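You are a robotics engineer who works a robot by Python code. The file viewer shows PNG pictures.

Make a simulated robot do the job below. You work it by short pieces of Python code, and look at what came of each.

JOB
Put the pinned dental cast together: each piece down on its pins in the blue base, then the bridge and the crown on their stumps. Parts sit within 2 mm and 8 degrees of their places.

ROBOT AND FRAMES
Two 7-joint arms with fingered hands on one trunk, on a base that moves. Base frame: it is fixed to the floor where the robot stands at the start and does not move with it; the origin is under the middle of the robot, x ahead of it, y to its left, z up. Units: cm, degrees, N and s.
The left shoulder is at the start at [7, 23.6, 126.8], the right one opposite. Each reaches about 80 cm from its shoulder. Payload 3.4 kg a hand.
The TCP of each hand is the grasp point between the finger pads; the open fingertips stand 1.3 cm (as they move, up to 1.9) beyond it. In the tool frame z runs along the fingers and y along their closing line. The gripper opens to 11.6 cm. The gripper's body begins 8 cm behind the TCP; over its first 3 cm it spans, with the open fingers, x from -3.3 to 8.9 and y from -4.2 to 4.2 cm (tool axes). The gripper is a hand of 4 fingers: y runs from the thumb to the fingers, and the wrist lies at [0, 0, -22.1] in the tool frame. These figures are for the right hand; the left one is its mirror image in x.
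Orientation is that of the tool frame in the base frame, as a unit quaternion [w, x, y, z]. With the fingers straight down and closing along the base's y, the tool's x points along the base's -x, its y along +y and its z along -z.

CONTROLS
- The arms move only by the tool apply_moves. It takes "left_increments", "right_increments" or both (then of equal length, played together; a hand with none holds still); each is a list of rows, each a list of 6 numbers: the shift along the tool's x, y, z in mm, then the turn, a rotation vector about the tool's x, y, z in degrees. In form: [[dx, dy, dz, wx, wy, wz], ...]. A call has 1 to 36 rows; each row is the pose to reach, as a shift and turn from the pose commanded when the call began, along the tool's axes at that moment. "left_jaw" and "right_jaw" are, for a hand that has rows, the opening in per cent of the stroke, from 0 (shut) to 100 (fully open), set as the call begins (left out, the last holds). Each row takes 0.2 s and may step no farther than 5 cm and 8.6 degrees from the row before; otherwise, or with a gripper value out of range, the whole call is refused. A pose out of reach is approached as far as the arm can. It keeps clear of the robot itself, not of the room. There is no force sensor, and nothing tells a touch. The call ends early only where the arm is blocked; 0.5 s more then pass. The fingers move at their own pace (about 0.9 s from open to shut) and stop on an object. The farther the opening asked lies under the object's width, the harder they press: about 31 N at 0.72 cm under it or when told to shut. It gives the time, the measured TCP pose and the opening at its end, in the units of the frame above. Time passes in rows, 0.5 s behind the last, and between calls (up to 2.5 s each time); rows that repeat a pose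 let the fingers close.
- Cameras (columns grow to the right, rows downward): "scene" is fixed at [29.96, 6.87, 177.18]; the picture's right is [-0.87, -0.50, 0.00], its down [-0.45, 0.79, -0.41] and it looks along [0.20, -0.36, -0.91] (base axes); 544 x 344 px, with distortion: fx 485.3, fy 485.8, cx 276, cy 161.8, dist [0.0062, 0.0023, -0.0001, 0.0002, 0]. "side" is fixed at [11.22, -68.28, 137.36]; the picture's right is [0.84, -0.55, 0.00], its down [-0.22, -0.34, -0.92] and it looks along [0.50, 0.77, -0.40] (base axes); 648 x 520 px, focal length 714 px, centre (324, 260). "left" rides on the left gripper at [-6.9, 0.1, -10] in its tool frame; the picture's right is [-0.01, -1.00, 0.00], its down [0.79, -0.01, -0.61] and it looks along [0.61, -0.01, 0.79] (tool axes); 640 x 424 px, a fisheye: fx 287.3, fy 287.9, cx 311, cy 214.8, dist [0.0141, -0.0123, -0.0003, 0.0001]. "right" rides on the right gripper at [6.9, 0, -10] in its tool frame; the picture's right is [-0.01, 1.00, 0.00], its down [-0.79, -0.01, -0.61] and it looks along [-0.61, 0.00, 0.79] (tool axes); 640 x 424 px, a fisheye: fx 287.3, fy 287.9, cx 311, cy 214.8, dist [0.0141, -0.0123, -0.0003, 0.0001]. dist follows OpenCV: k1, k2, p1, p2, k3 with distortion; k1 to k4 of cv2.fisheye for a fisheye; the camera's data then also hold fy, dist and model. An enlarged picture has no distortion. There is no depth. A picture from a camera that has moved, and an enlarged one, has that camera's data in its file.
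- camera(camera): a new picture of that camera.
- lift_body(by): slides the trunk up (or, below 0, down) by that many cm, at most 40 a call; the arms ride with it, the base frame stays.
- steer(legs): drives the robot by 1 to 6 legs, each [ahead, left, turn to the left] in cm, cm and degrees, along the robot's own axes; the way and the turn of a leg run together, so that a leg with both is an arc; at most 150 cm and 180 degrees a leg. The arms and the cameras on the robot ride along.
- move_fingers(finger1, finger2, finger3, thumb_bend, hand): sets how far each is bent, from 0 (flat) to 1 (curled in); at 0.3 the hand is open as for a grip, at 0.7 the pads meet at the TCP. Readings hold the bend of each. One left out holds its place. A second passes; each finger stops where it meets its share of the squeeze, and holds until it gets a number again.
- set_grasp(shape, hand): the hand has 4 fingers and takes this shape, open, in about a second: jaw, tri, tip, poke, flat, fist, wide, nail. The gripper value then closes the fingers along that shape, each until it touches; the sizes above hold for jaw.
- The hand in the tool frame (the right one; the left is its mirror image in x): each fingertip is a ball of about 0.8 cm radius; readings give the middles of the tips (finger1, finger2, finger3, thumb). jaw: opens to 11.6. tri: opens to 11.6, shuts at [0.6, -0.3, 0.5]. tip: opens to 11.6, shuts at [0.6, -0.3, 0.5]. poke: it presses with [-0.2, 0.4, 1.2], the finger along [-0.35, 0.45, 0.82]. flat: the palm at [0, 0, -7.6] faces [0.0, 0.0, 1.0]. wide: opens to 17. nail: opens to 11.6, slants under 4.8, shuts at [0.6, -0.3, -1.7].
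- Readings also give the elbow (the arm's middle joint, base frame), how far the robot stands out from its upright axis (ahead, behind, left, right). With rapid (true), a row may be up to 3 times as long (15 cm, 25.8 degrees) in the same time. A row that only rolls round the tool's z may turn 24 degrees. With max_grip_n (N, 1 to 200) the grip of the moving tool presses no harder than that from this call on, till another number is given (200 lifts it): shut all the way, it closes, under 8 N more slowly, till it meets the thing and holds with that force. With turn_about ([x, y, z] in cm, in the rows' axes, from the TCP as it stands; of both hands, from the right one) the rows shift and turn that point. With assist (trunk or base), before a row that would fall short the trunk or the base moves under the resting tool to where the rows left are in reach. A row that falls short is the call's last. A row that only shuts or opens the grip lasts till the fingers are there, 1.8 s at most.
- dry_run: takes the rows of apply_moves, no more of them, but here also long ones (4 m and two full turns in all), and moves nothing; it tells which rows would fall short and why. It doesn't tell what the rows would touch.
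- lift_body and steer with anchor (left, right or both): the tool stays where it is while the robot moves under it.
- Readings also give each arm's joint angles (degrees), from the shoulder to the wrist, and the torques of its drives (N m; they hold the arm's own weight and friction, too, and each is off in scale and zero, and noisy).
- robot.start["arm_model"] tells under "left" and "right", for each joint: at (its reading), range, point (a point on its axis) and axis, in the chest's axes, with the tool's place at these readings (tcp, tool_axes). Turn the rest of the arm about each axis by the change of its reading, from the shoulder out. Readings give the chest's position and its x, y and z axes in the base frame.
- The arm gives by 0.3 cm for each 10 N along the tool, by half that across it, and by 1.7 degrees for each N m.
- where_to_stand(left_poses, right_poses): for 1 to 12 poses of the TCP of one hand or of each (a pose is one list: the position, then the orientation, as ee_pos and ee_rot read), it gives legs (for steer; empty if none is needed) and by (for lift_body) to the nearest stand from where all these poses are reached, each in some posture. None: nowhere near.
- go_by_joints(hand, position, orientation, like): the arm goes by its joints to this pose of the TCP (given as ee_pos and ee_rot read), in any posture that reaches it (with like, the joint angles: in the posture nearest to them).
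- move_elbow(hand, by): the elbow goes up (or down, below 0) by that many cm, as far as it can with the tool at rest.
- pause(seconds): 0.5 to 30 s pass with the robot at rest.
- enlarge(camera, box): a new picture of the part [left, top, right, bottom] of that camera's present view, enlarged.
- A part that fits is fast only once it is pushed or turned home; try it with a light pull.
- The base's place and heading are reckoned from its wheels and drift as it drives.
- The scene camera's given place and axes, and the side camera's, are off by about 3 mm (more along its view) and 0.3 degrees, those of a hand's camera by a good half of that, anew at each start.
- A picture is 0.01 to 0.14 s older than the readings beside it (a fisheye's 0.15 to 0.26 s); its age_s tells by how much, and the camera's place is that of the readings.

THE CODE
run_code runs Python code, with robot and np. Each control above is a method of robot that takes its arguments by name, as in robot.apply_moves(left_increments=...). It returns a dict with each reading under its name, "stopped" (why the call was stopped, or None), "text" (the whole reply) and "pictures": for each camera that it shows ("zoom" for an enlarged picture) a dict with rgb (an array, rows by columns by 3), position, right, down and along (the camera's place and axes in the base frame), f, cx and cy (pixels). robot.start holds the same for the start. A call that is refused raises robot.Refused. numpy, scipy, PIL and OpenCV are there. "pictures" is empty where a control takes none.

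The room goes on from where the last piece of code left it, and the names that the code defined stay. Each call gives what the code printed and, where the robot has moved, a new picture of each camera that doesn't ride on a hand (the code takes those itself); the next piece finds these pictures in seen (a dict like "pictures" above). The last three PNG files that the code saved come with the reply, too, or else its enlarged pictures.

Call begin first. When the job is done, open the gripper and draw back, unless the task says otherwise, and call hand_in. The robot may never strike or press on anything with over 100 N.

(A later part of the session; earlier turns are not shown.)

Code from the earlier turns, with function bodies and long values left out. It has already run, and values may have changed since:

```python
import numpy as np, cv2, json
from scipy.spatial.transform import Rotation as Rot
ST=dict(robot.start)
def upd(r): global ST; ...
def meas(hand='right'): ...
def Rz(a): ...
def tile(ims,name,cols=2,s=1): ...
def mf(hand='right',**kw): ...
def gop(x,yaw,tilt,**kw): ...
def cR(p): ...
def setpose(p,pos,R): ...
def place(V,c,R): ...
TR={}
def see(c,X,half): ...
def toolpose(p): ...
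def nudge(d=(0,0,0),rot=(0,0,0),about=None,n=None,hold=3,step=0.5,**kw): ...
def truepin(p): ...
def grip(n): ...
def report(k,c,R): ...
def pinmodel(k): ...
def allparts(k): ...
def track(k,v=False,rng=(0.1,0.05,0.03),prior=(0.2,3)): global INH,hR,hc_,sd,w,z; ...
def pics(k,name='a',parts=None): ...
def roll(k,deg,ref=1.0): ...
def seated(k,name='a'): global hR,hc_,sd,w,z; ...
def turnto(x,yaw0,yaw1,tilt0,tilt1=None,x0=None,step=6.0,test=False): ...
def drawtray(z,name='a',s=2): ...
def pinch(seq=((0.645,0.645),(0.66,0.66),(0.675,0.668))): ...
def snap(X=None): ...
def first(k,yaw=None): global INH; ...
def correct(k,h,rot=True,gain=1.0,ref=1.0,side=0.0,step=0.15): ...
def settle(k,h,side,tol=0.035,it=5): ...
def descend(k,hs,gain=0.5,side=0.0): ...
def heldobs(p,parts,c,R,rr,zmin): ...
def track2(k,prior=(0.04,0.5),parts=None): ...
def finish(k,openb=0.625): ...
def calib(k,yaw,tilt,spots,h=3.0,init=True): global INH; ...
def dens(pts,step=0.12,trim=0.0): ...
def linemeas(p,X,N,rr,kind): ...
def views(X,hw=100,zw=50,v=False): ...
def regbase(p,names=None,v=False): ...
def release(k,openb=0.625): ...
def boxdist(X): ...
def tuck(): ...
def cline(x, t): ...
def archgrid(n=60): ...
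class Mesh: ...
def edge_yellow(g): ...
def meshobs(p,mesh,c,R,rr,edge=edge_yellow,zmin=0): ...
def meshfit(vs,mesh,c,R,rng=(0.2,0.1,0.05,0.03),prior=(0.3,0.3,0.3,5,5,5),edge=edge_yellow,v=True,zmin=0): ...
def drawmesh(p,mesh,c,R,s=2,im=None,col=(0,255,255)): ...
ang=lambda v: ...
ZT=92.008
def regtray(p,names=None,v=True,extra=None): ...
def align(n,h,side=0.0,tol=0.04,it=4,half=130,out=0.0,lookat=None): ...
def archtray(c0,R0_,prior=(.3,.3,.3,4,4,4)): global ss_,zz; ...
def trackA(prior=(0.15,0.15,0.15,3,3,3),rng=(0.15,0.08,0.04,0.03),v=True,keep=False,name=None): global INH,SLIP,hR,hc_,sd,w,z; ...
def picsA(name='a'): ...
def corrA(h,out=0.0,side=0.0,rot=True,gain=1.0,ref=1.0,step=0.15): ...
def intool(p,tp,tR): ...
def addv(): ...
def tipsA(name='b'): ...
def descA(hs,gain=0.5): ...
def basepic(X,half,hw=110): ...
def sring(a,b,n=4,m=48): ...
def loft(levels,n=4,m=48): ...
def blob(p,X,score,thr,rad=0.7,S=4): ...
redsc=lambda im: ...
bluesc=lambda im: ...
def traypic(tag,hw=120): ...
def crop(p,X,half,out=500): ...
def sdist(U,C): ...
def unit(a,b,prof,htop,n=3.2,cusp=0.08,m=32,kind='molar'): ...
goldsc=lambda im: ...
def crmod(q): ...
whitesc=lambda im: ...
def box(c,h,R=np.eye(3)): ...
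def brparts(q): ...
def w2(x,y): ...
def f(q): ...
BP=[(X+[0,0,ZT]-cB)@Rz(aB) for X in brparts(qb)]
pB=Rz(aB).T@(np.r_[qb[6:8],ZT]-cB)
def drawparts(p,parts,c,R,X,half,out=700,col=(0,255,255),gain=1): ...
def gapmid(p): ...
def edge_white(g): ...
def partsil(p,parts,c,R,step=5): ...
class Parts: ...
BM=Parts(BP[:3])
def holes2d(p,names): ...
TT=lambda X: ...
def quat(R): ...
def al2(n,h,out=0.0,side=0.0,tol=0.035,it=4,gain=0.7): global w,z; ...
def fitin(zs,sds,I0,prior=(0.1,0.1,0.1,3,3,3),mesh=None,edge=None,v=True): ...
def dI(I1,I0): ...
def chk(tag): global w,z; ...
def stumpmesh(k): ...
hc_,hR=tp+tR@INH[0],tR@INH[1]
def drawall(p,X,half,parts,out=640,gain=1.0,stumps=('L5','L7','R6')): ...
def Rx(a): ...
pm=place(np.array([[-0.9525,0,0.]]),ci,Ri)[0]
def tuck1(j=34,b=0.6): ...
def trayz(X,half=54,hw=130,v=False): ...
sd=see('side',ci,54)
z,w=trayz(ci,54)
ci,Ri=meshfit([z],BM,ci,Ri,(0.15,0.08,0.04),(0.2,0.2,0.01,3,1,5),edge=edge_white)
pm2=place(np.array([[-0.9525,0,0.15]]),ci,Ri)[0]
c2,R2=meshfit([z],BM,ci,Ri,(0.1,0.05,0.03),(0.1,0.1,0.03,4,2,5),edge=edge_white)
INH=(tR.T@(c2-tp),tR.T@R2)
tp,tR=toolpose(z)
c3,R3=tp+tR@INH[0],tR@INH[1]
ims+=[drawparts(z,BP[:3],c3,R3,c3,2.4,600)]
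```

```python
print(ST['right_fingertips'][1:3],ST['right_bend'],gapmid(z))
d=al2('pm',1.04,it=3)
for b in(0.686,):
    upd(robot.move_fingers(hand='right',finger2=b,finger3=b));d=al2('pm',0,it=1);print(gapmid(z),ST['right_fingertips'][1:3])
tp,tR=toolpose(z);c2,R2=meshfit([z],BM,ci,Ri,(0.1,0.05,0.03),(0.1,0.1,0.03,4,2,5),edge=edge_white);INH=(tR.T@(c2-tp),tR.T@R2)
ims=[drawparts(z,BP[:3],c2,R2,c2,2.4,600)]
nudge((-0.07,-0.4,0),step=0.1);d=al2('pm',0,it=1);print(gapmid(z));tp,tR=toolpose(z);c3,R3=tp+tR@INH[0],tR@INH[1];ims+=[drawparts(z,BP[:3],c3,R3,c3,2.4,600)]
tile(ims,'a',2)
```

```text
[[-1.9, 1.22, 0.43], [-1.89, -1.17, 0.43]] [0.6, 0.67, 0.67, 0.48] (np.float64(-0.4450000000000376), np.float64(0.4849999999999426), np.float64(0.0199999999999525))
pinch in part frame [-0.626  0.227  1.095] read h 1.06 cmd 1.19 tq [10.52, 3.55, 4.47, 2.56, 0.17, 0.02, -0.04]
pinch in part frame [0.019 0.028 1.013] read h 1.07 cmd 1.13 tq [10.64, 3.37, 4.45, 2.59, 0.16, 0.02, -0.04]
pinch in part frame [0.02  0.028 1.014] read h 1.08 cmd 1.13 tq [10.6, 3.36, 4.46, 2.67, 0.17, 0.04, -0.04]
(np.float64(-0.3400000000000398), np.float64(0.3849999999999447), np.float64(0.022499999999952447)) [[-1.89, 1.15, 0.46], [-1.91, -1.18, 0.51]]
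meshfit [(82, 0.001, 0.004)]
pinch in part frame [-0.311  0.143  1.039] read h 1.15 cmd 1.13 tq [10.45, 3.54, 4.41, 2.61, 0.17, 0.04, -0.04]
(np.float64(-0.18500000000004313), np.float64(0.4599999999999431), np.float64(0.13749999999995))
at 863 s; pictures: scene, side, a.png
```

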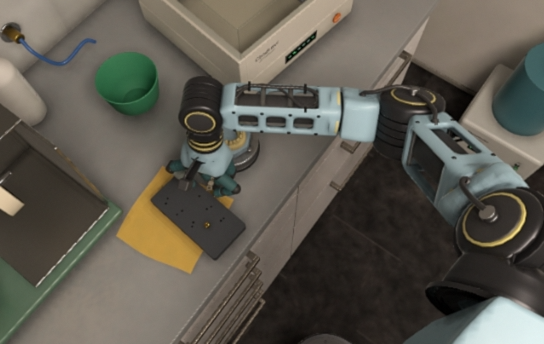

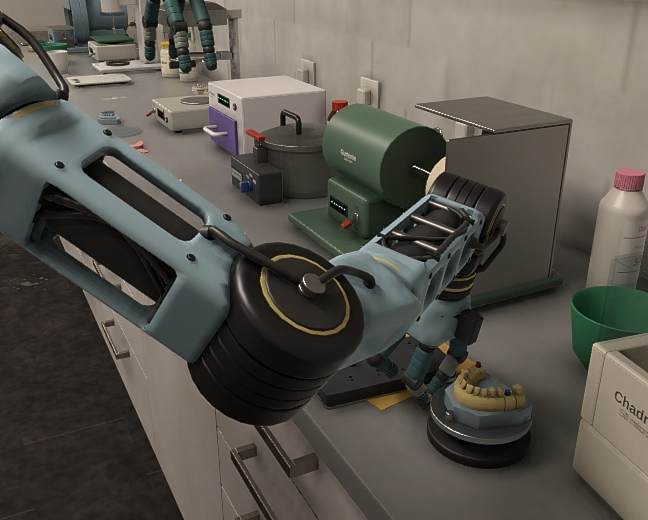

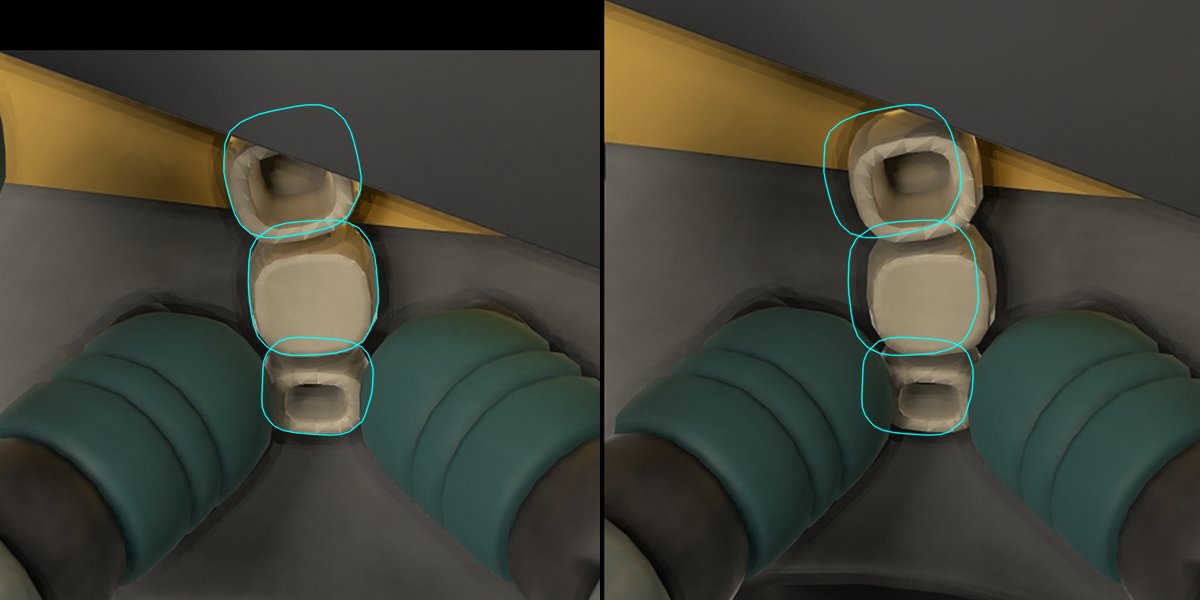

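```python
def follow(prior=(0.2,0.2,0.02,4,2,8),mesh=None,edge=None,v=True):
    global z,w,INH,hc_,hR
    upd(robot.pause(seconds=0.6));tp,tR=meas();X=tp+tR@INH[0];z,w=trayz(X,54,150);tp,tR=toolpose(z);c0,R0_=tp+tR@INH[0],tR@INH[1]
    hc_,hR=meshfit([z],BM if mesh is None else mesh,c0,R0_,(0.25,0.12,0.06,0.03),prior,edge=edge_white if edge is None else edge,v=False)
    if v: print('part',hc_,'az',round(np.degrees(np.arctan2(hR[1,0],hR[0,0])),1),'shift',(hc_-c0).round(2),np.degrees(Rot.from_matrix(hR@R0_.T).as_rotvec()).round(1),'pinch',truepin(z),'gap',np.round(gapmid(z),2))
    INH=(tR.T@(hc_-tp),tR.T@hR)
follow();ims=[]
u_=Rz(166.5)@[1,0,0]
for d in(np.array([-0.3,-0.3,0.02]),1.0*u_,1.5*u_):
    nudge(d,step=0.15);follow();ims.append(drawparts(z,BP[:3],hc_,hR,hc_,2.6,600))
tile(ims,'a',3)
```

```text
part [ 57.806 -16.876  90.942] az 103.4 shift [ 0.15  0.02 -0.  ] [ 3.  -0.4 -2.3] pinch [ 57.932 -17.755  91.041] gap [-0.18  0.46  0.14]
part [ 57.209 -17.245  90.932] az 103.2 shift [-0.26 -0.03 -0.01] [-0.1  0.5 -0.2] pinch [ 57.599 -18.092  91.036] gap [-0.42  0.17 -0.13]
part [ 56.503 -17.057  90.987] az 105.1 shift [ 0.23 -0.05  0.  ] [-0.9 -3.   1.9] pinch [ 56.661 -17.855  91.086] gap [-0.37  0.36 -0.  ]
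part [ 55.084 -16.727  90.934] az 97.2 shift [ 0.02 -0.02  0.  ] [ 0.7 -3.1 -8. ] pinch [ 55.225 -17.505  91.029] gap [-0.37  0.38  0.  ]
at 872 s; pictures: scene, side, a.png
```

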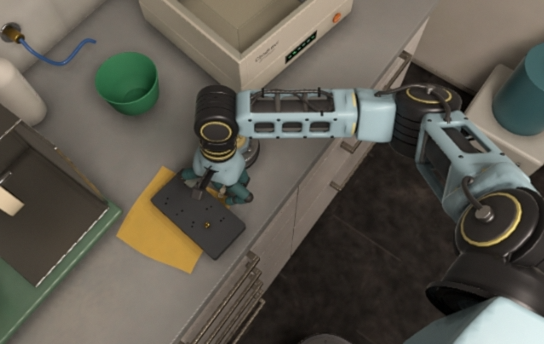

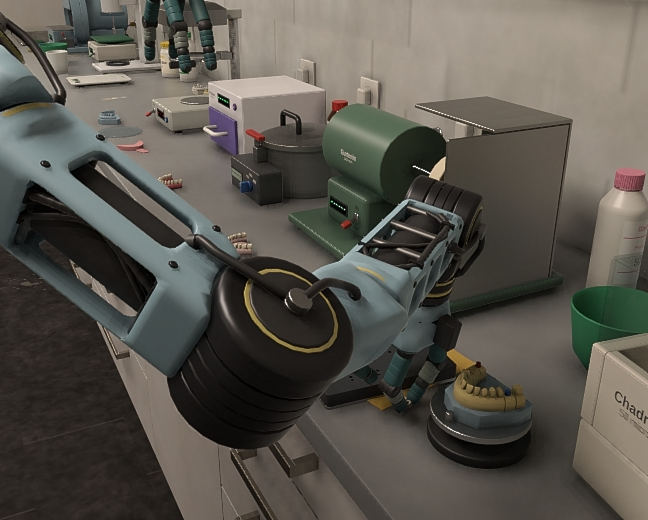

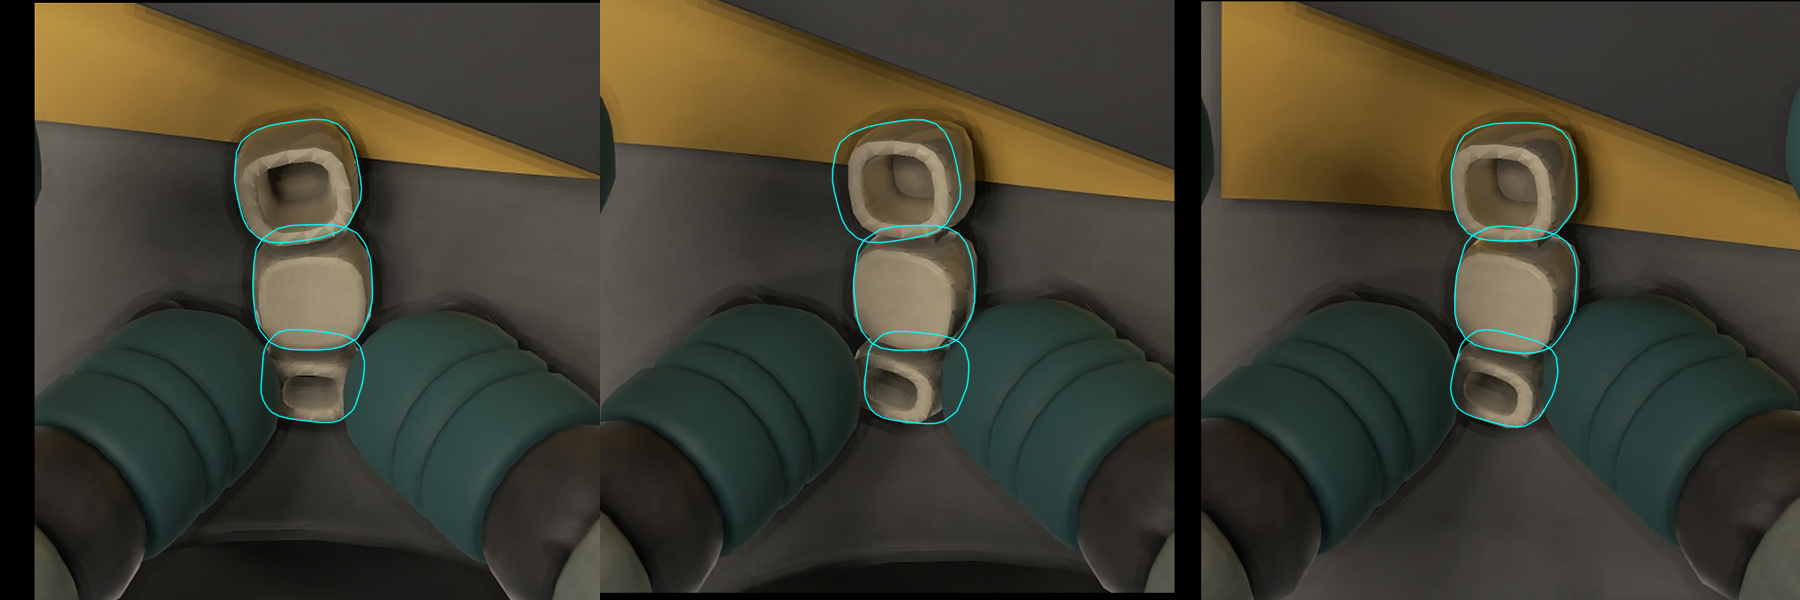

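```python
nudge(Rz(7)@[0.25,0,0],step=0.1)
for b in(0.62,0.62,0.62): upd(robot.move_fingers(hand='right',finger2=b,finger3=b-0.07))
print(ST['right_fingertips'])
nudge((0,0,1.6),step=0.3);upd(robot.pause(seconds=0.8))
z,w=trayz(hc_,54,150);sd=see('side',hc_,54)
ci,Ri=meshfit([z,sd],BM,hc_*[1,1,0]+[0.2,0,90.925],Rz(97)@Rx(175),(0.3,0.15,0.08,0.04),(0.4,0.4,0.05,8,2,8),edge=edge_white);print(ci,np.degrees(np.arctan2(Ri[1,0],Ri[0,0])),Ri[:,2])
tile([drawparts(z,BP[:3],ci,Ri,ci,2.6,600),drawparts(sd,BP[:3],ci,Ri,ci,2.6,600)],'a',2)
```

```text
[[1.95, 2.61, -1.64], [-1.91, 2.06, 0.5], [-1.9, -3.02, 0.44], [1.86, -2.59, -1.63]]
meshfit [(112, 0.003, 0.008), (108, 0.009, 0.011)]
[ 55.49  -16.633  90.922] 98.80475874822548 [ 0.066 -0.002 -0.998]
at 880 s; pictures: scene, side, a.png
```

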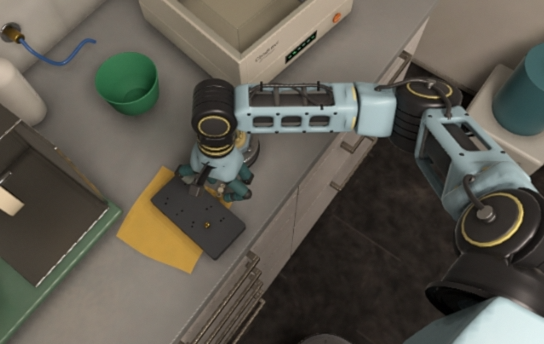

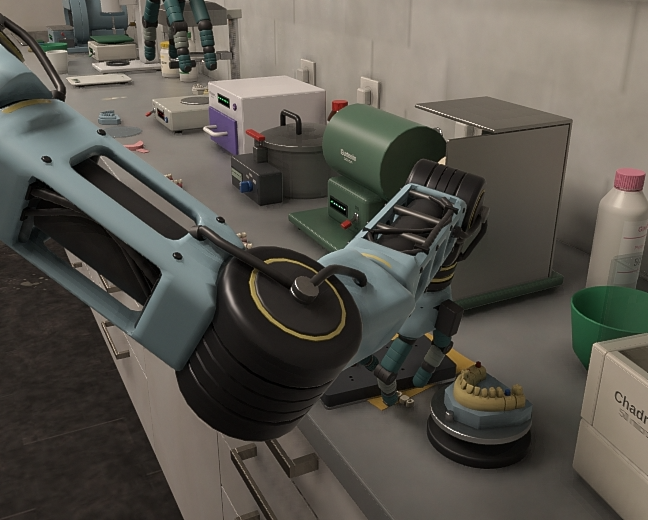

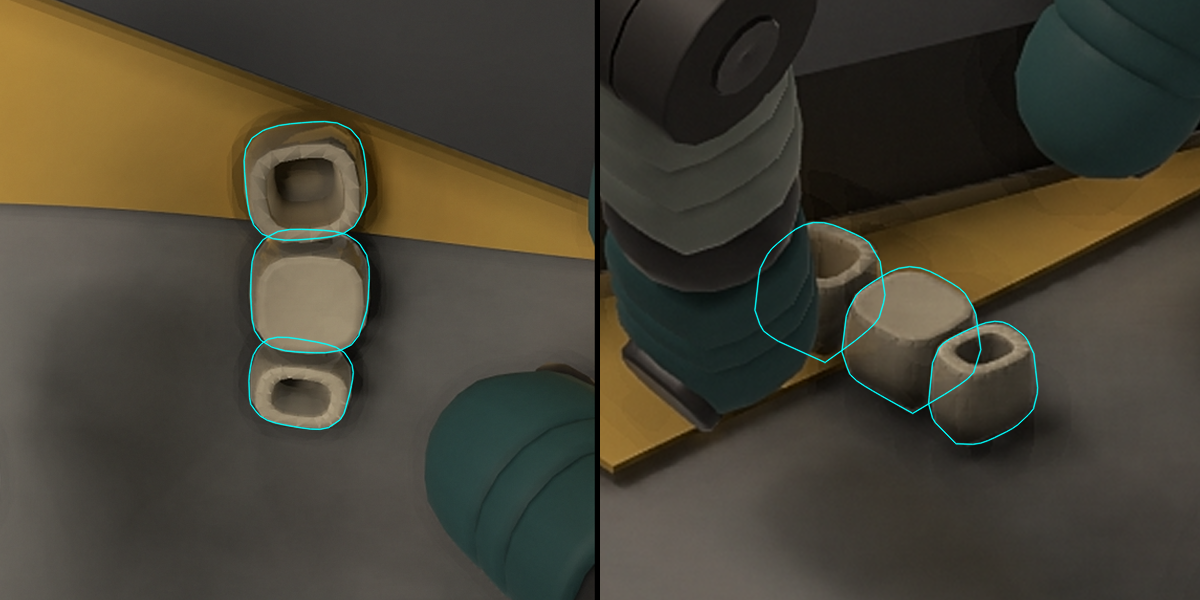

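```python
PIN=np.array([-1.9,2.06,0.48]);ai=98.8
TR['push']=(np.r_[ci[:2],90.0],ai-90)   # x: buccal side (+x), y: toward the molar
d=al2('push',2.2,out=1.45,side=0.0,it=2);d=al2('push',1.1,out=1.42,side=0.0,it=3)
e_=Rz(ai-90)@[-1,0,0];ims=[];ims2=[]
for dx,dz in((0.5,0.08),(0.4,0.17),(0.4,0.15)):
    nudge(e_*dx+[0,0,dz],step=0.1);d=al2('push',0,it=1);sd=see('side',ci,54)
    ims.append(crop(z,ci+e_*0.5,2.4,500)[0]);ims2.append(crop(sd,ci+e_*0.5,2.4,500)[0])
tile(ims+ims2,'a',3)
```

```text
pinch in part frame [ 1.798 -0.724  2.644] read h 2.57 cmd 2.75 tq [9.86, 3.92, 4.65, 2.37, 0.17, 0.04, -0.04]
pinch in part frame [ 1.508 -0.014  2.155] read h 2.14 cmd 2.31 tq [9.73, 3.88, 4.57, 2.48, 0.16, 0.04, -0.04]
pinch in part frame [ 1.508 -0.015  2.155] read h 2.14 cmd 2.31 tq [9.73, 3.74, 4.72, 2.44, 0.17, 0.04, -0.04]
pinch in part frame [ 1.39  -0.026  1.151] read h 1.1 cmd 1.25 tq [9.71, 3.73, 4.63, 2.48, 0.16, 0.04, -0.04]
pinch in part frame [1.472 0.019 1.064] read h 1.16 cmd 1.22 tq [9.56, 3.71, 4.61, 2.53, 0.16, 0.03, -0.04]
pinch in part frame [ 0.98  -0.028  1.201] read h 1.21 cmd 1.3 tq [9.53, 3.81, 4.61, 2.49, 0.19, 0.03, -0.04]
pinch in part frame [ 0.56  -0.043  1.324] read h 1.36 cmd 1.47 tq [9.31, 3.88, 4.56, 2.41, 0.15, 0.02, -0.04]
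pinch in part frame [ 0.129 -0.002  1.505] read h 1.49 cmd 1.62 tq [9.27, 3.99, 4.61, 2.44, 0.16, 0.04, -0.04]
at 895 s; pictures: scene, side, a.png
```

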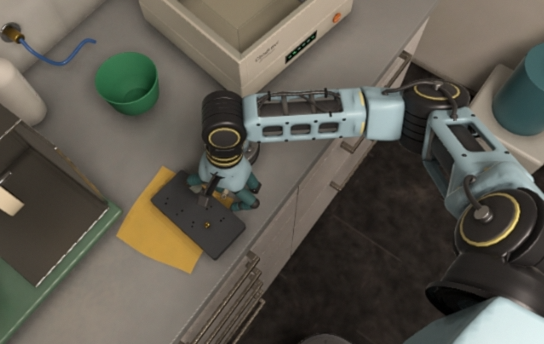

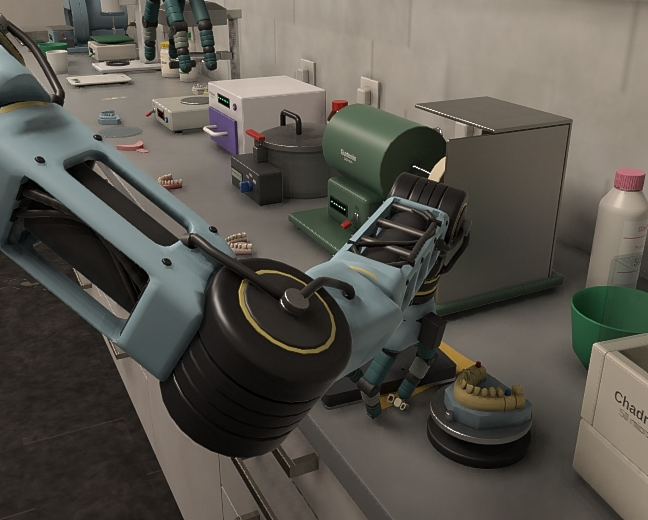

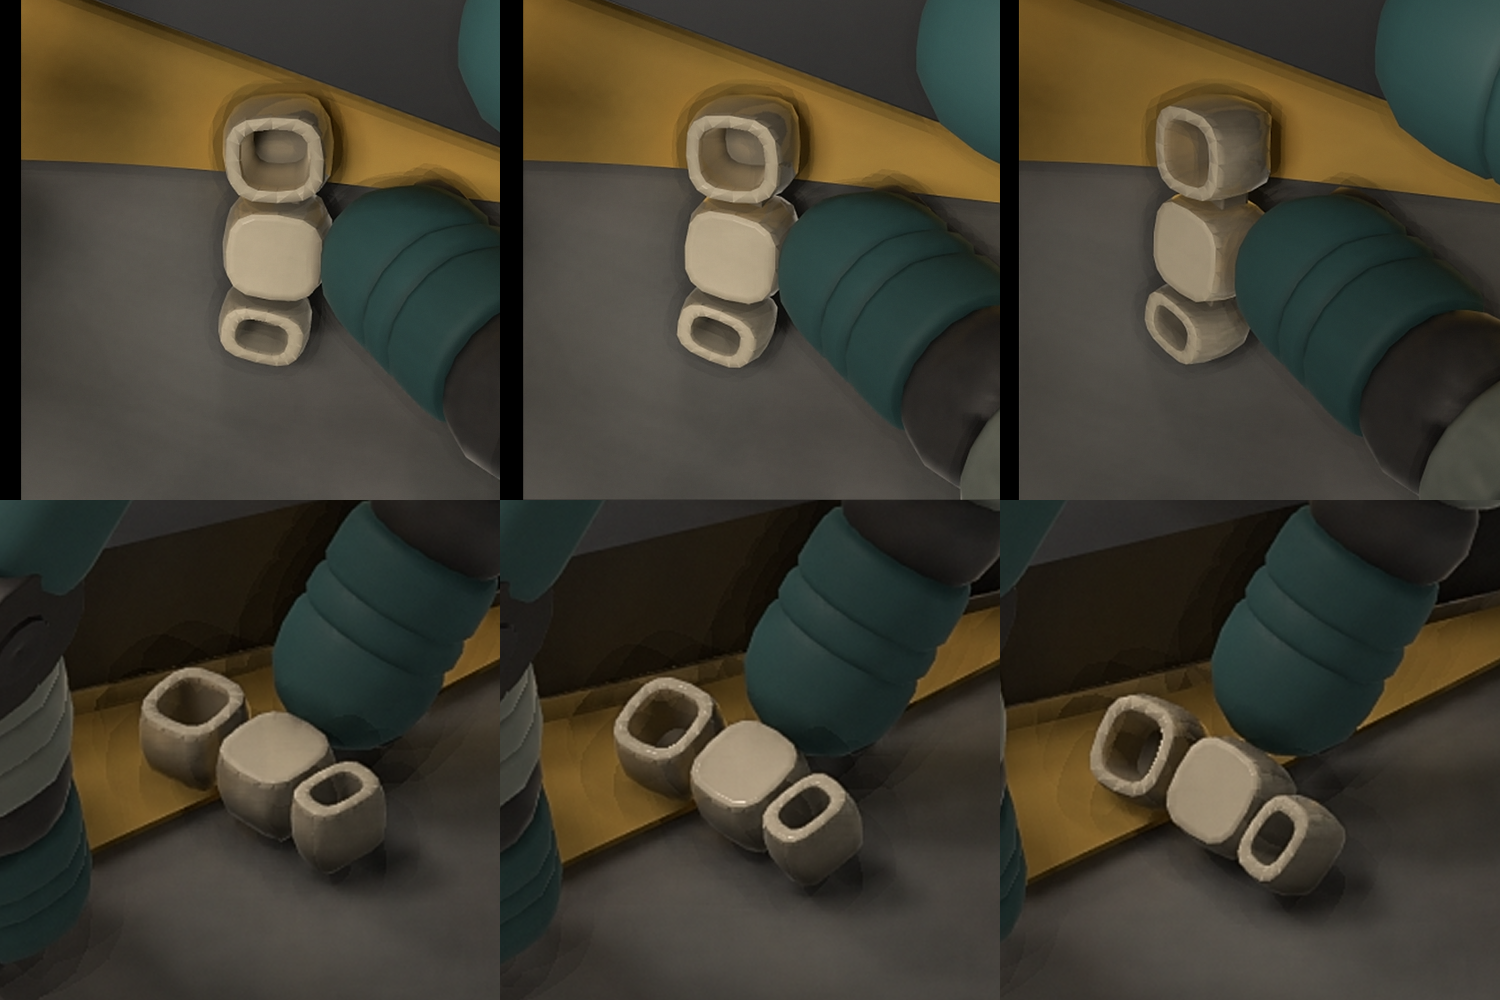

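```python
ims=[];ims2=[]
for dx,dz in((0.35,0.08),(0.35,0.05),(0.35,0.03)):
    nudge(e_*dx+[0,0,dz],step=0.1);d=al2('push',0,it=1);sd=see('side',ci,54)
    ims.append(crop(z,ci+e_*1.3,2.4,500)[0]);ims2.append(crop(sd,ci+e_*1.3,2.4,500)[0])
tile(ims+ims2,'a',3)
```

```text
pinch in part frame [-0.176 -0.022  1.595] read h 1.61 cmd 1.7 tq [9.14, 4.04, 4.56, 2.46, 0.16, 0.06, -0.04]
pinch in part frame [-0.582 -0.023  1.662] read h 1.66 cmd 1.75 tq [8.9, 4.06, 4.49, 2.4, 0.18, 0.04, -0.04]
pinch in part frame [-0.922 -0.054  1.716] read h 1.75 cmd 1.78 tq [8.99, 4.4, 4.57, 2.48, 0.17, 0.01, -0.03]
at 903 s; pictures: scene, side, a.png
```

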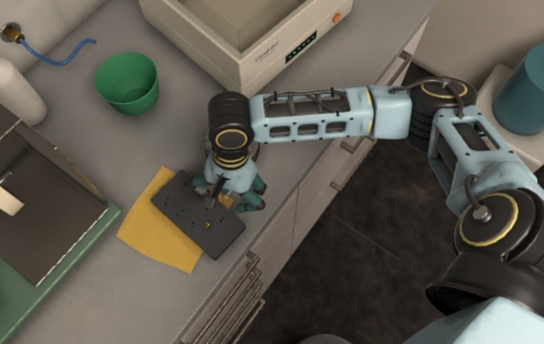

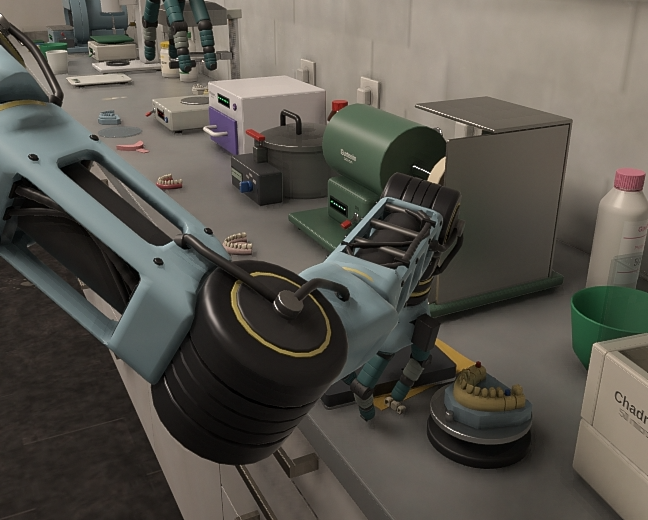

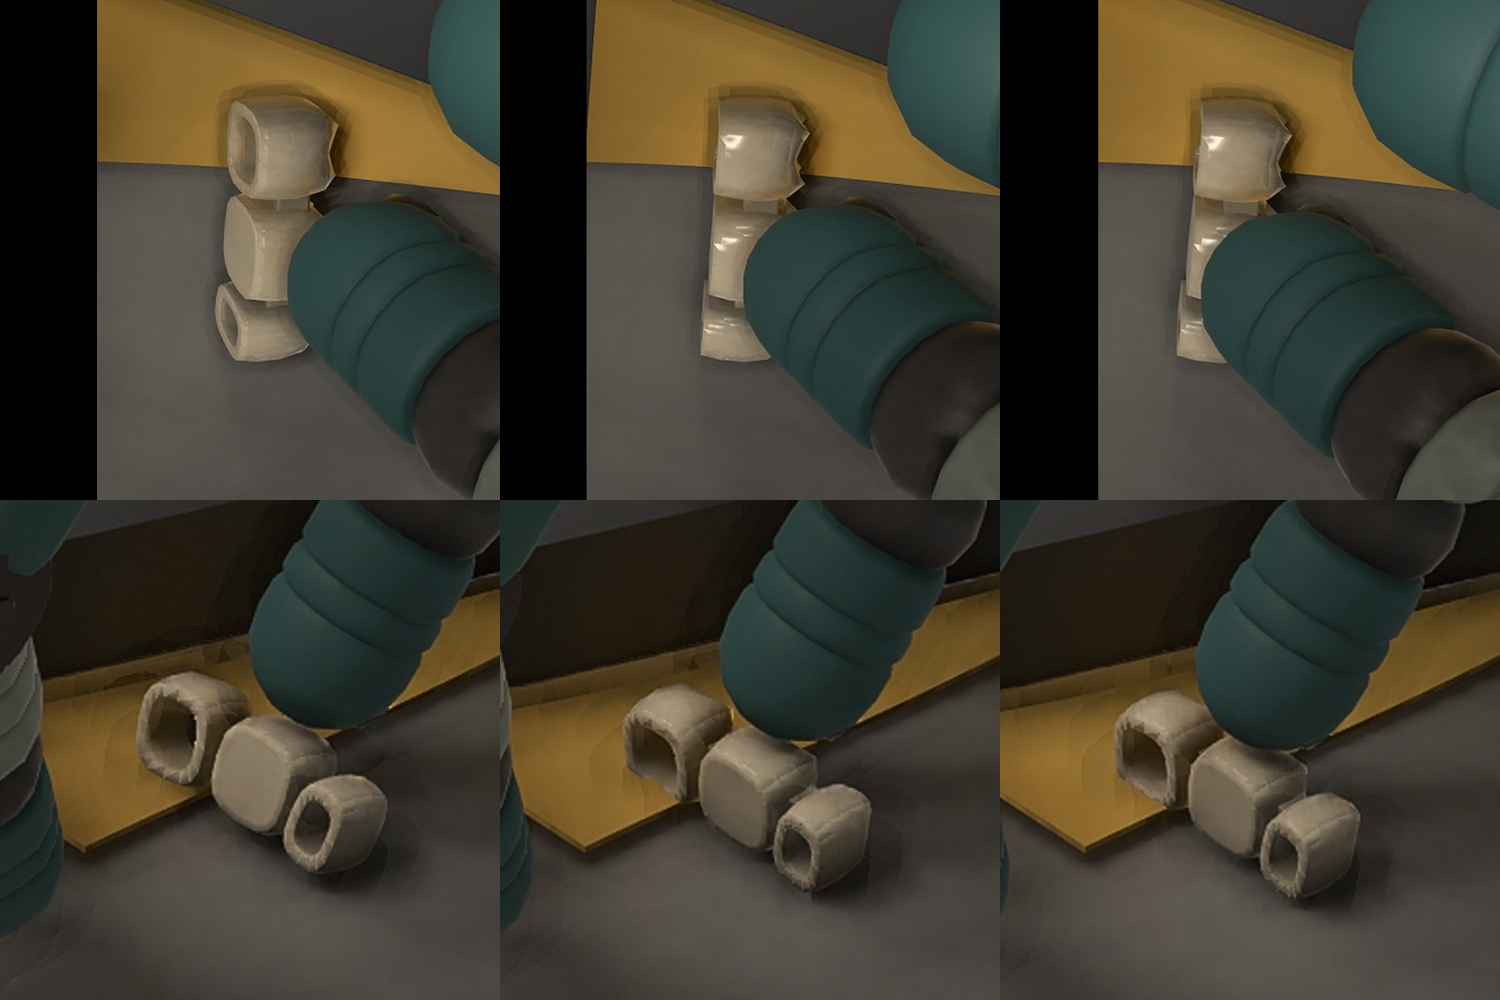

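```python
nudge(-e_*1.0+[0,0,0.5],step=0.2);upd(robot.pause(seconds=0.8))
X=ci+e_*1.3+[0,0,-0.4];z,w=trayz(X,54,150);sd=see('side',X,54)
best=None
R_=Rz(97)@Rx(90)
if (R_[:,2]@e_)>0: R_=Rz(97)@Rx(-90)
cs_,Rs_=meshfit([z,sd],BM,ci*[1,1,0]+e_*1.65+[0,0,90.5],R_,(0.3,0.15,0.08,0.04),(0.4,0.4,0.1,8,8,8),edge=edge_white);ai=np.degrees(np.arctan2(Rs_[1,0],Rs_[0,0]));print(cs_,ai,Rs_[:,2],Rs_[:,1])
tile([drawparts(z,BP[:3],cs_,Rs_,cs_,2.6,600),drawparts(sd,BP[:3],cs_,Rs_,cs_,2.6,600)],'a',2)
```

```text
meshfit [(89, 0.001, 0.011), (128, 0.01, 0.013)]
[ 53.618 -16.97   90.484] 96.67851074794771 [ 0.993  0.116 -0.002] [ 0.004 -0.018  1.   ]
at 905 s; pictures: scene, side, a.png
```

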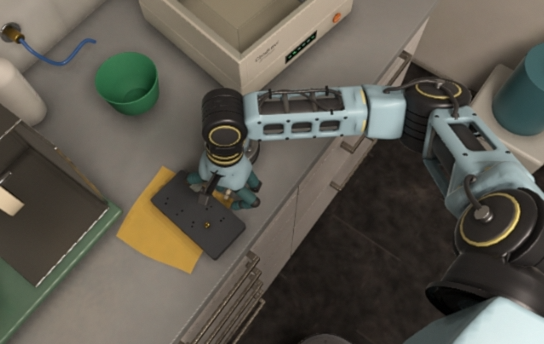

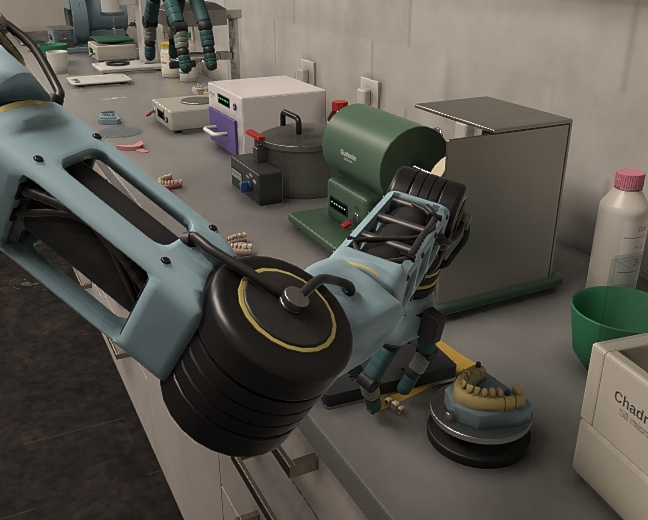

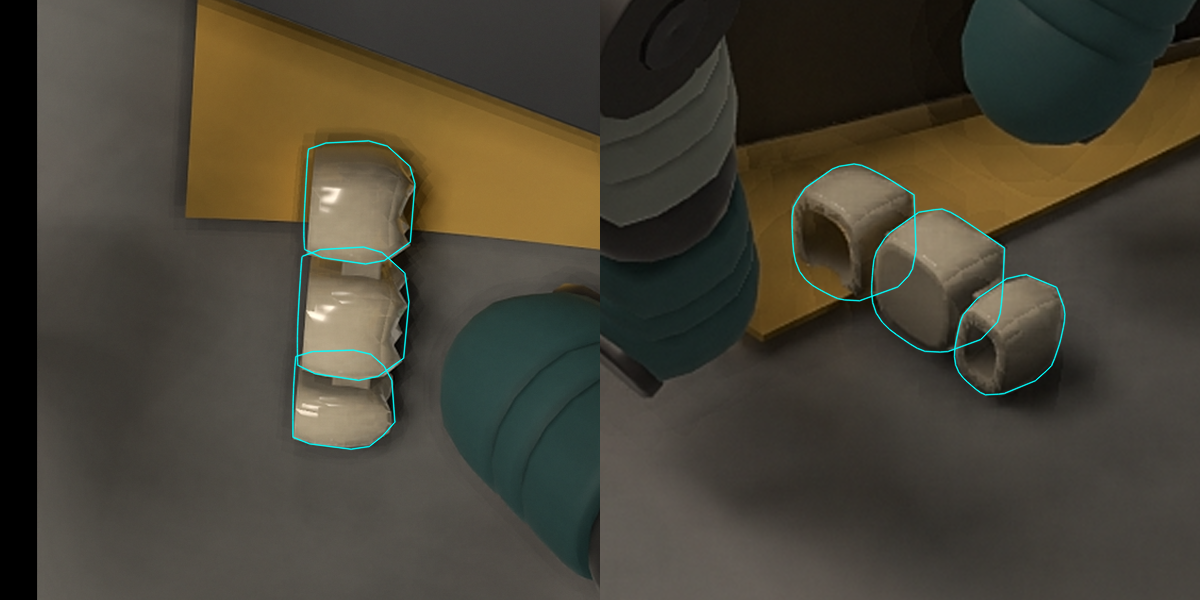

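```python
TR['push']=(np.r_[cs_[:2],90.0],ai-90);e_=Rz(ai-90)@[-1,0,0]
d=al2('push',2.0,out=1.95,side=0.0,it=2);d=al2('push',1.1,out=1.85,side=0.0,it=3)
ims=[];ims2=[]
for dx,dz in((0.5,0.08),(0.4,0.2),(0.35,0.15)):
    nudge(e_*dx+[0,0,dz],step=0.1);d=al2('push',0,it=1);sd=see('side',cs_,54)
    ims.append(crop(z,cs_,2.4,500)[0]);ims2.append(crop(sd,cs_,2.4,500)[0])
tile(ims+ims2,'a',3)
```

```text
pinch in part frame [1.922 0.08  2.151] read h 2.11 cmd 2.28 tq [9.29, 4.04, 4.64, 2.4, 0.16, 0.03, -0.05]
pinch in part frame [2.028 0.058 1.989] read h 1.98 cmd 2.13 tq [9.3, 4.02, 4.71, 2.43, 0.16, 0.04, -0.04]
pinch in part frame [2.028 0.059 1.99 ] read h 1.98 cmd 2.13 tq [9.28, 4.04, 4.68, 2.44, 0.16, 0.03, -0.04]
pinch in part frame [ 1.799 -0.027  1.131] read h 1.15 cmd 1.24 tq [9.31, 4.0, 4.61, 2.44, 0.16, 0.04, -0.04]
pinch in part frame [ 1.798 -0.024  1.129] read h 1.15 cmd 1.22 tq [9.16, 4.14, 4.6, 2.47, 0.14, 0.05, -0.04]
pinch in part frame [ 1.356 -0.052  1.131] read h 1.14 cmd 1.3 tq [9.06, 4.16, 4.6, 2.42, 0.16, 0.04, -0.04]
pinch in part frame [ 0.914 -0.037  1.362] read h 1.44 cmd 1.5 tq [8.91, 4.18, 4.64, 2.46, 0.16, 0.04, -0.04]
pinch in part frame [ 0.558 -0.085  1.53 ] read h 1.54 cmd 1.65 tq [8.82, 4.37, 4.66, 2.4, 0.17, 0.04, -0.04]
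at 920 s; pictures: scene, side, a.png
```

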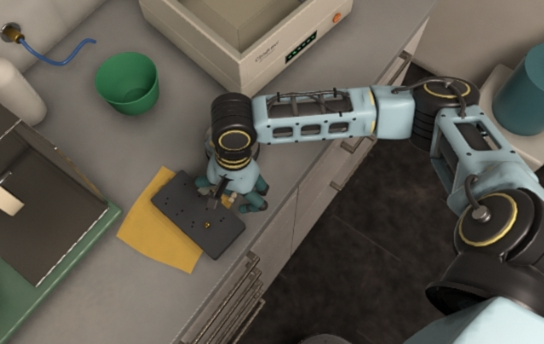

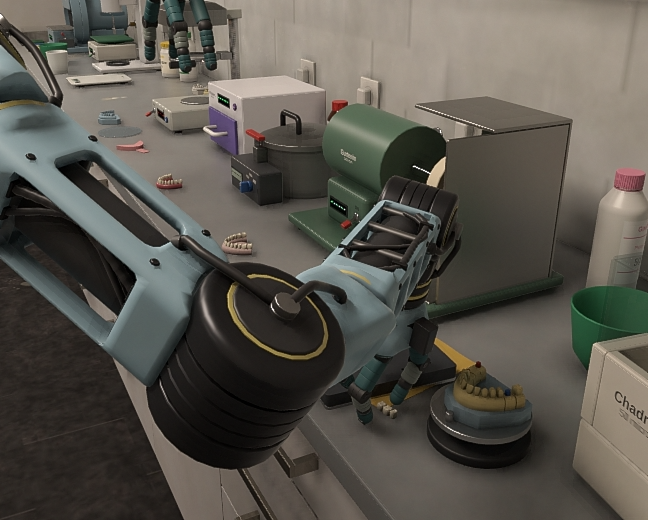

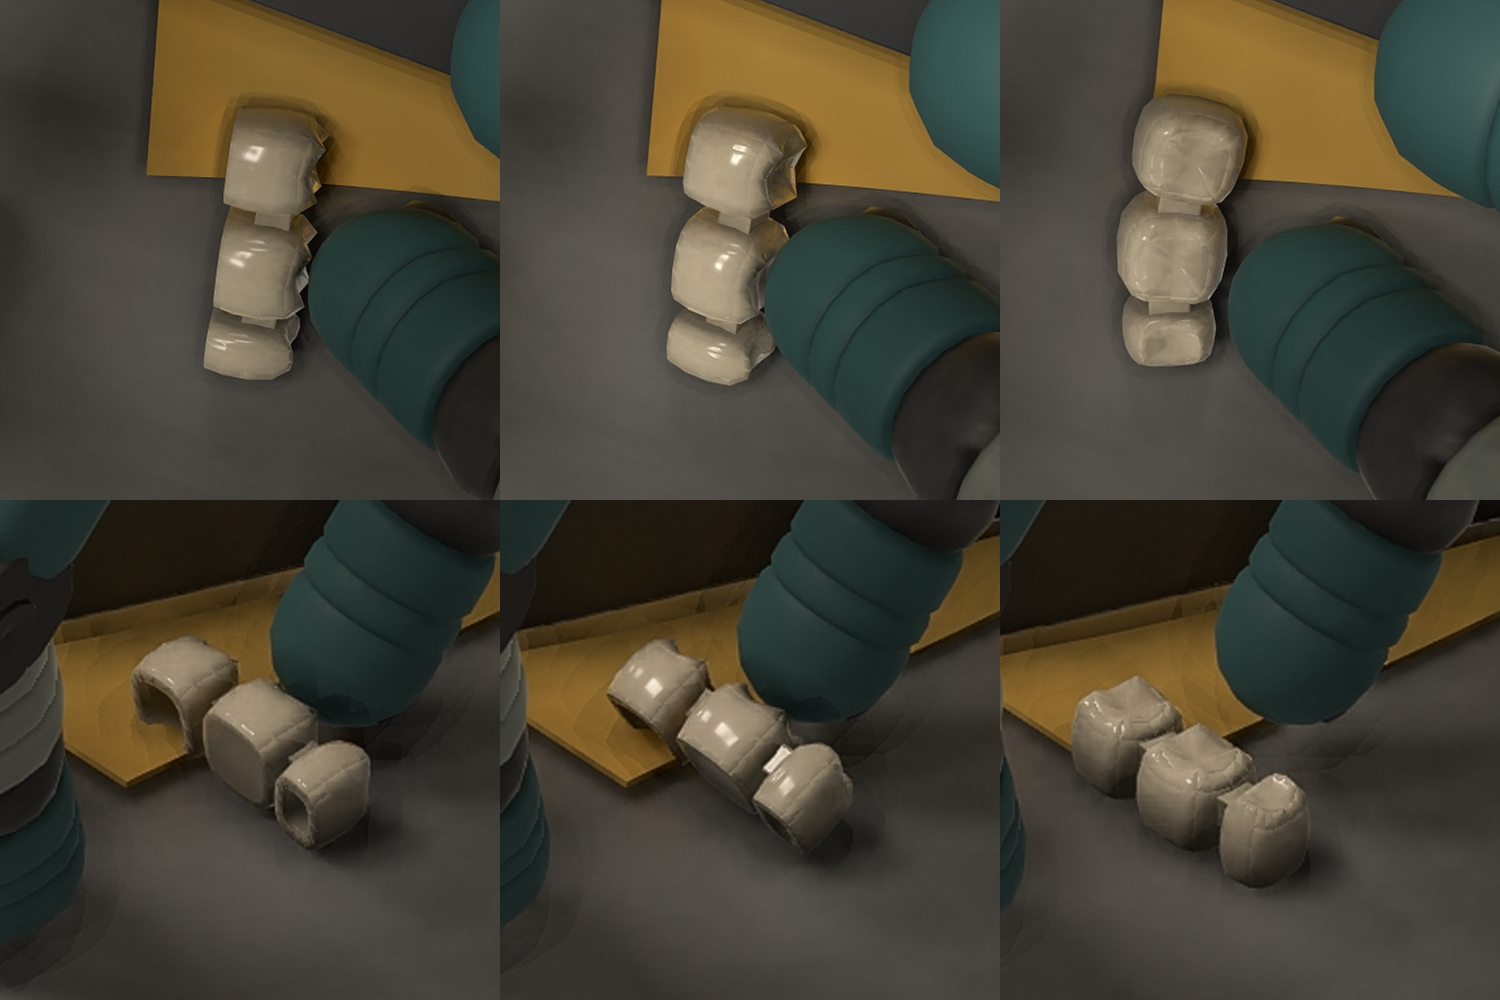

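```python
nudge(-e_*0.8+[0,0,1.2],step=0.3);upd(robot.pause(seconds=0.8))
X=np.r_[cs_[:2],90.0]+e_*0.55;z,w=trayz(X,54,150);sd=see('side',X,54)
cu,Ru=meshfit([z,sd],BM,X,Rz(97),(0.3,0.15,0.08,0.04),(0.4,0.4,0.05,1,1,8),edge=edge_white);au=np.degrees(np.arctan2(Ru[1,0],Ru[0,0]));print(cu,au)
ims=[drawparts(z,BP[:3],cu,Ru,cu,2.6,600),drawparts(sd,BP[:3],cu,Ru,cu,2.6,600)]
PIN=np.array([-1.9,0.025,0.48])
for i in range(2): upd(robot.move_fingers(hand='right',finger2=0.64,finger3=0.64))
TR['bridge']=(np.r_[(cu+Ru@pB)[:2],90.0],au)
gop(TR['bridge'][0]+[0,0,2.6],180+au,-12,step=0.5,hold=2)
d=al2('bridge',1.4,it=2);d=al2('bridge',1.08,it=3)
upd(robot.move_fingers(hand='right',finger2=0.66,finger3=0.66));upd(robot.move_fingers(hand='right',finger2=0.683,finger3=0.683))
d=al2('bridge',0,it=1);print(gapmid(z));tp,tR=toolpose(z);INH=(tR.T@(cu-tp),tR.T@Ru);follow()
ims.append(drawparts(z,BP[:3],hc_,hR,hc_,2.6,600));tile(ims,'a',3)
```

```text
meshfit [(133, 0.006, 0.007), (114, 0.009, 0.01)]
[ 52.936 -17.009  89.98 ] 95.05223856399215
right at [ 52.76 -15.43  93.39] err [ 0.056 -0.097 -0.075] [-0.139  0.105  0.095] q [32.6, 51.4, -43.4, 102.2, 68.4, -86.8, 30.6]
pinch in part frame [0.008 0.015 2.489] read h 2.43 cmd 2.6 tq [9.02, 4.14, 4.67, 2.4, 0.15, 0.07, -0.06]
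pinch in part frame [-0.016  0.033  1.429] read h 1.42 cmd 1.51 tq [9.03, 4.36, 4.59, 2.46, 0.16, 0.06, -0.04]
pinch in part frame [-0.014  0.033  1.432] read h 1.42 cmd 1.51 tq [8.99, 4.21, 4.61, 2.5, 0.15, 0.07, -0.04]
pinch in part frame [-0.002 -0.04   1.026] read h 1.05 cmd 1.16 tq [8.89, 4.34, 4.59, 2.52, 0.16, 0.08, -0.04]
pinch in part frame [ 0.03  -0.01   1.065] read h 1.09 cmd 1.2 tq [8.94, 4.2, 4.62, 2.55, 0.15, 0.06, -0.05]
pinch in part frame [ 0.03  -0.01   1.067] read h 1.09 cmd 1.2 tq [8.91, 4.21, 4.57, 2.53, 0.16, 0.06, -0.05]
(np.float64(-0.3400000000000398), np.float64(0.37499999999994493), np.float64(0.017499999999952554))
part [ 52.943 -17.018  89.978] az 95.1 shift [ 0.01 -0.01 -0.  ] [-0.8 -0.5  0.1] pinch [ 52.889 -17.052  91.07 ] gap [-0.35  0.37  0.01]
at 936 s; pictures: scene, side, a.png
```

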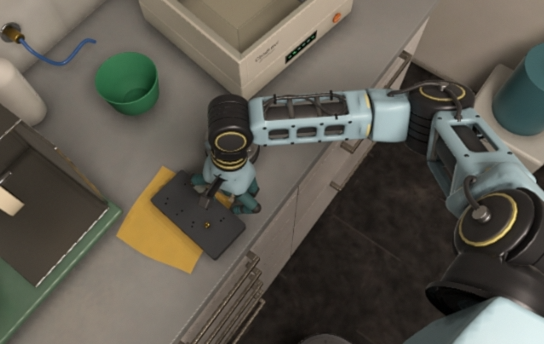

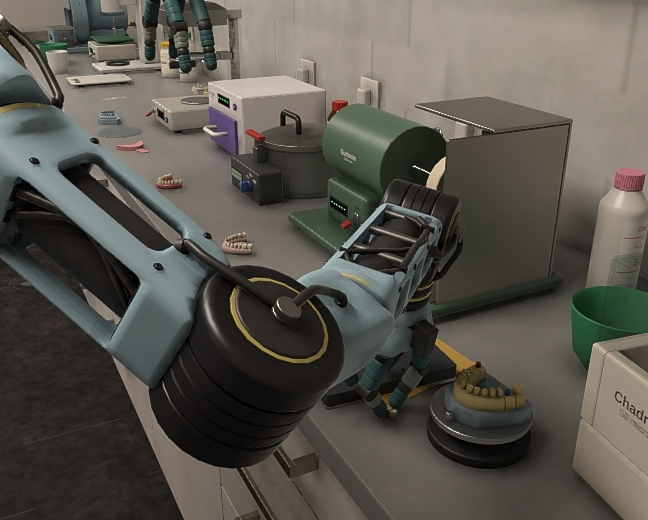

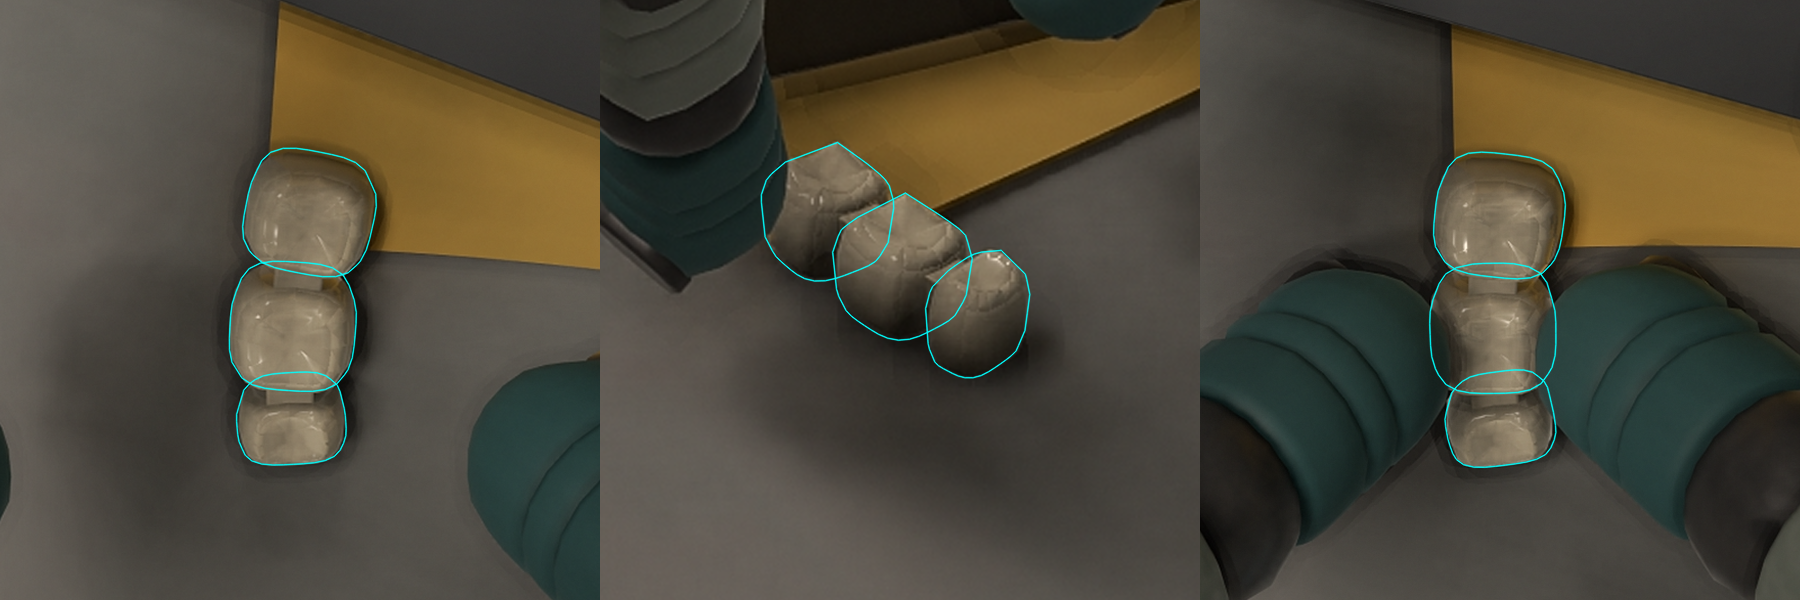

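```python
ims=[]
for i in range(3):
    nudge((-0.25,-0.3,0),rot=(0,0,-15 if i==0 else -22),step=0.15);follow(prior=(0.2,0.2,0.02,4,4,15));ims.append(drawparts(z,BP[:3],hc_,hR,hc_,2.6,600))
    if abs(np.degrees(np.arctan2(hR[1,0],hR[0,0]))-(au-15-22*i))>12: break
tile(ims,'a',3);print(ST['right_joint angles'])
```

```text
part [ 52.737 -17.142  89.98 ] az 91.9 shift [-0.    0.21 -0.01] [ 1.1  2.1 11.4] pinch [ 52.682 -17.376  91.078] gap [-0.34  0.36  0.01]
part [ 52.514 -17.337  90.023] az 72.3 shift [ 0.03  0.15 -0.01] [0.9 0.7 2.6] pinch [ 52.351 -17.678  91.129] gap [-0.33  0.36  0.02]
[24.9, 52.4, -38.7, 106.3, 60.2, -81.2, 67.6]
at 941 s; pictures: scene, side, a.png
```

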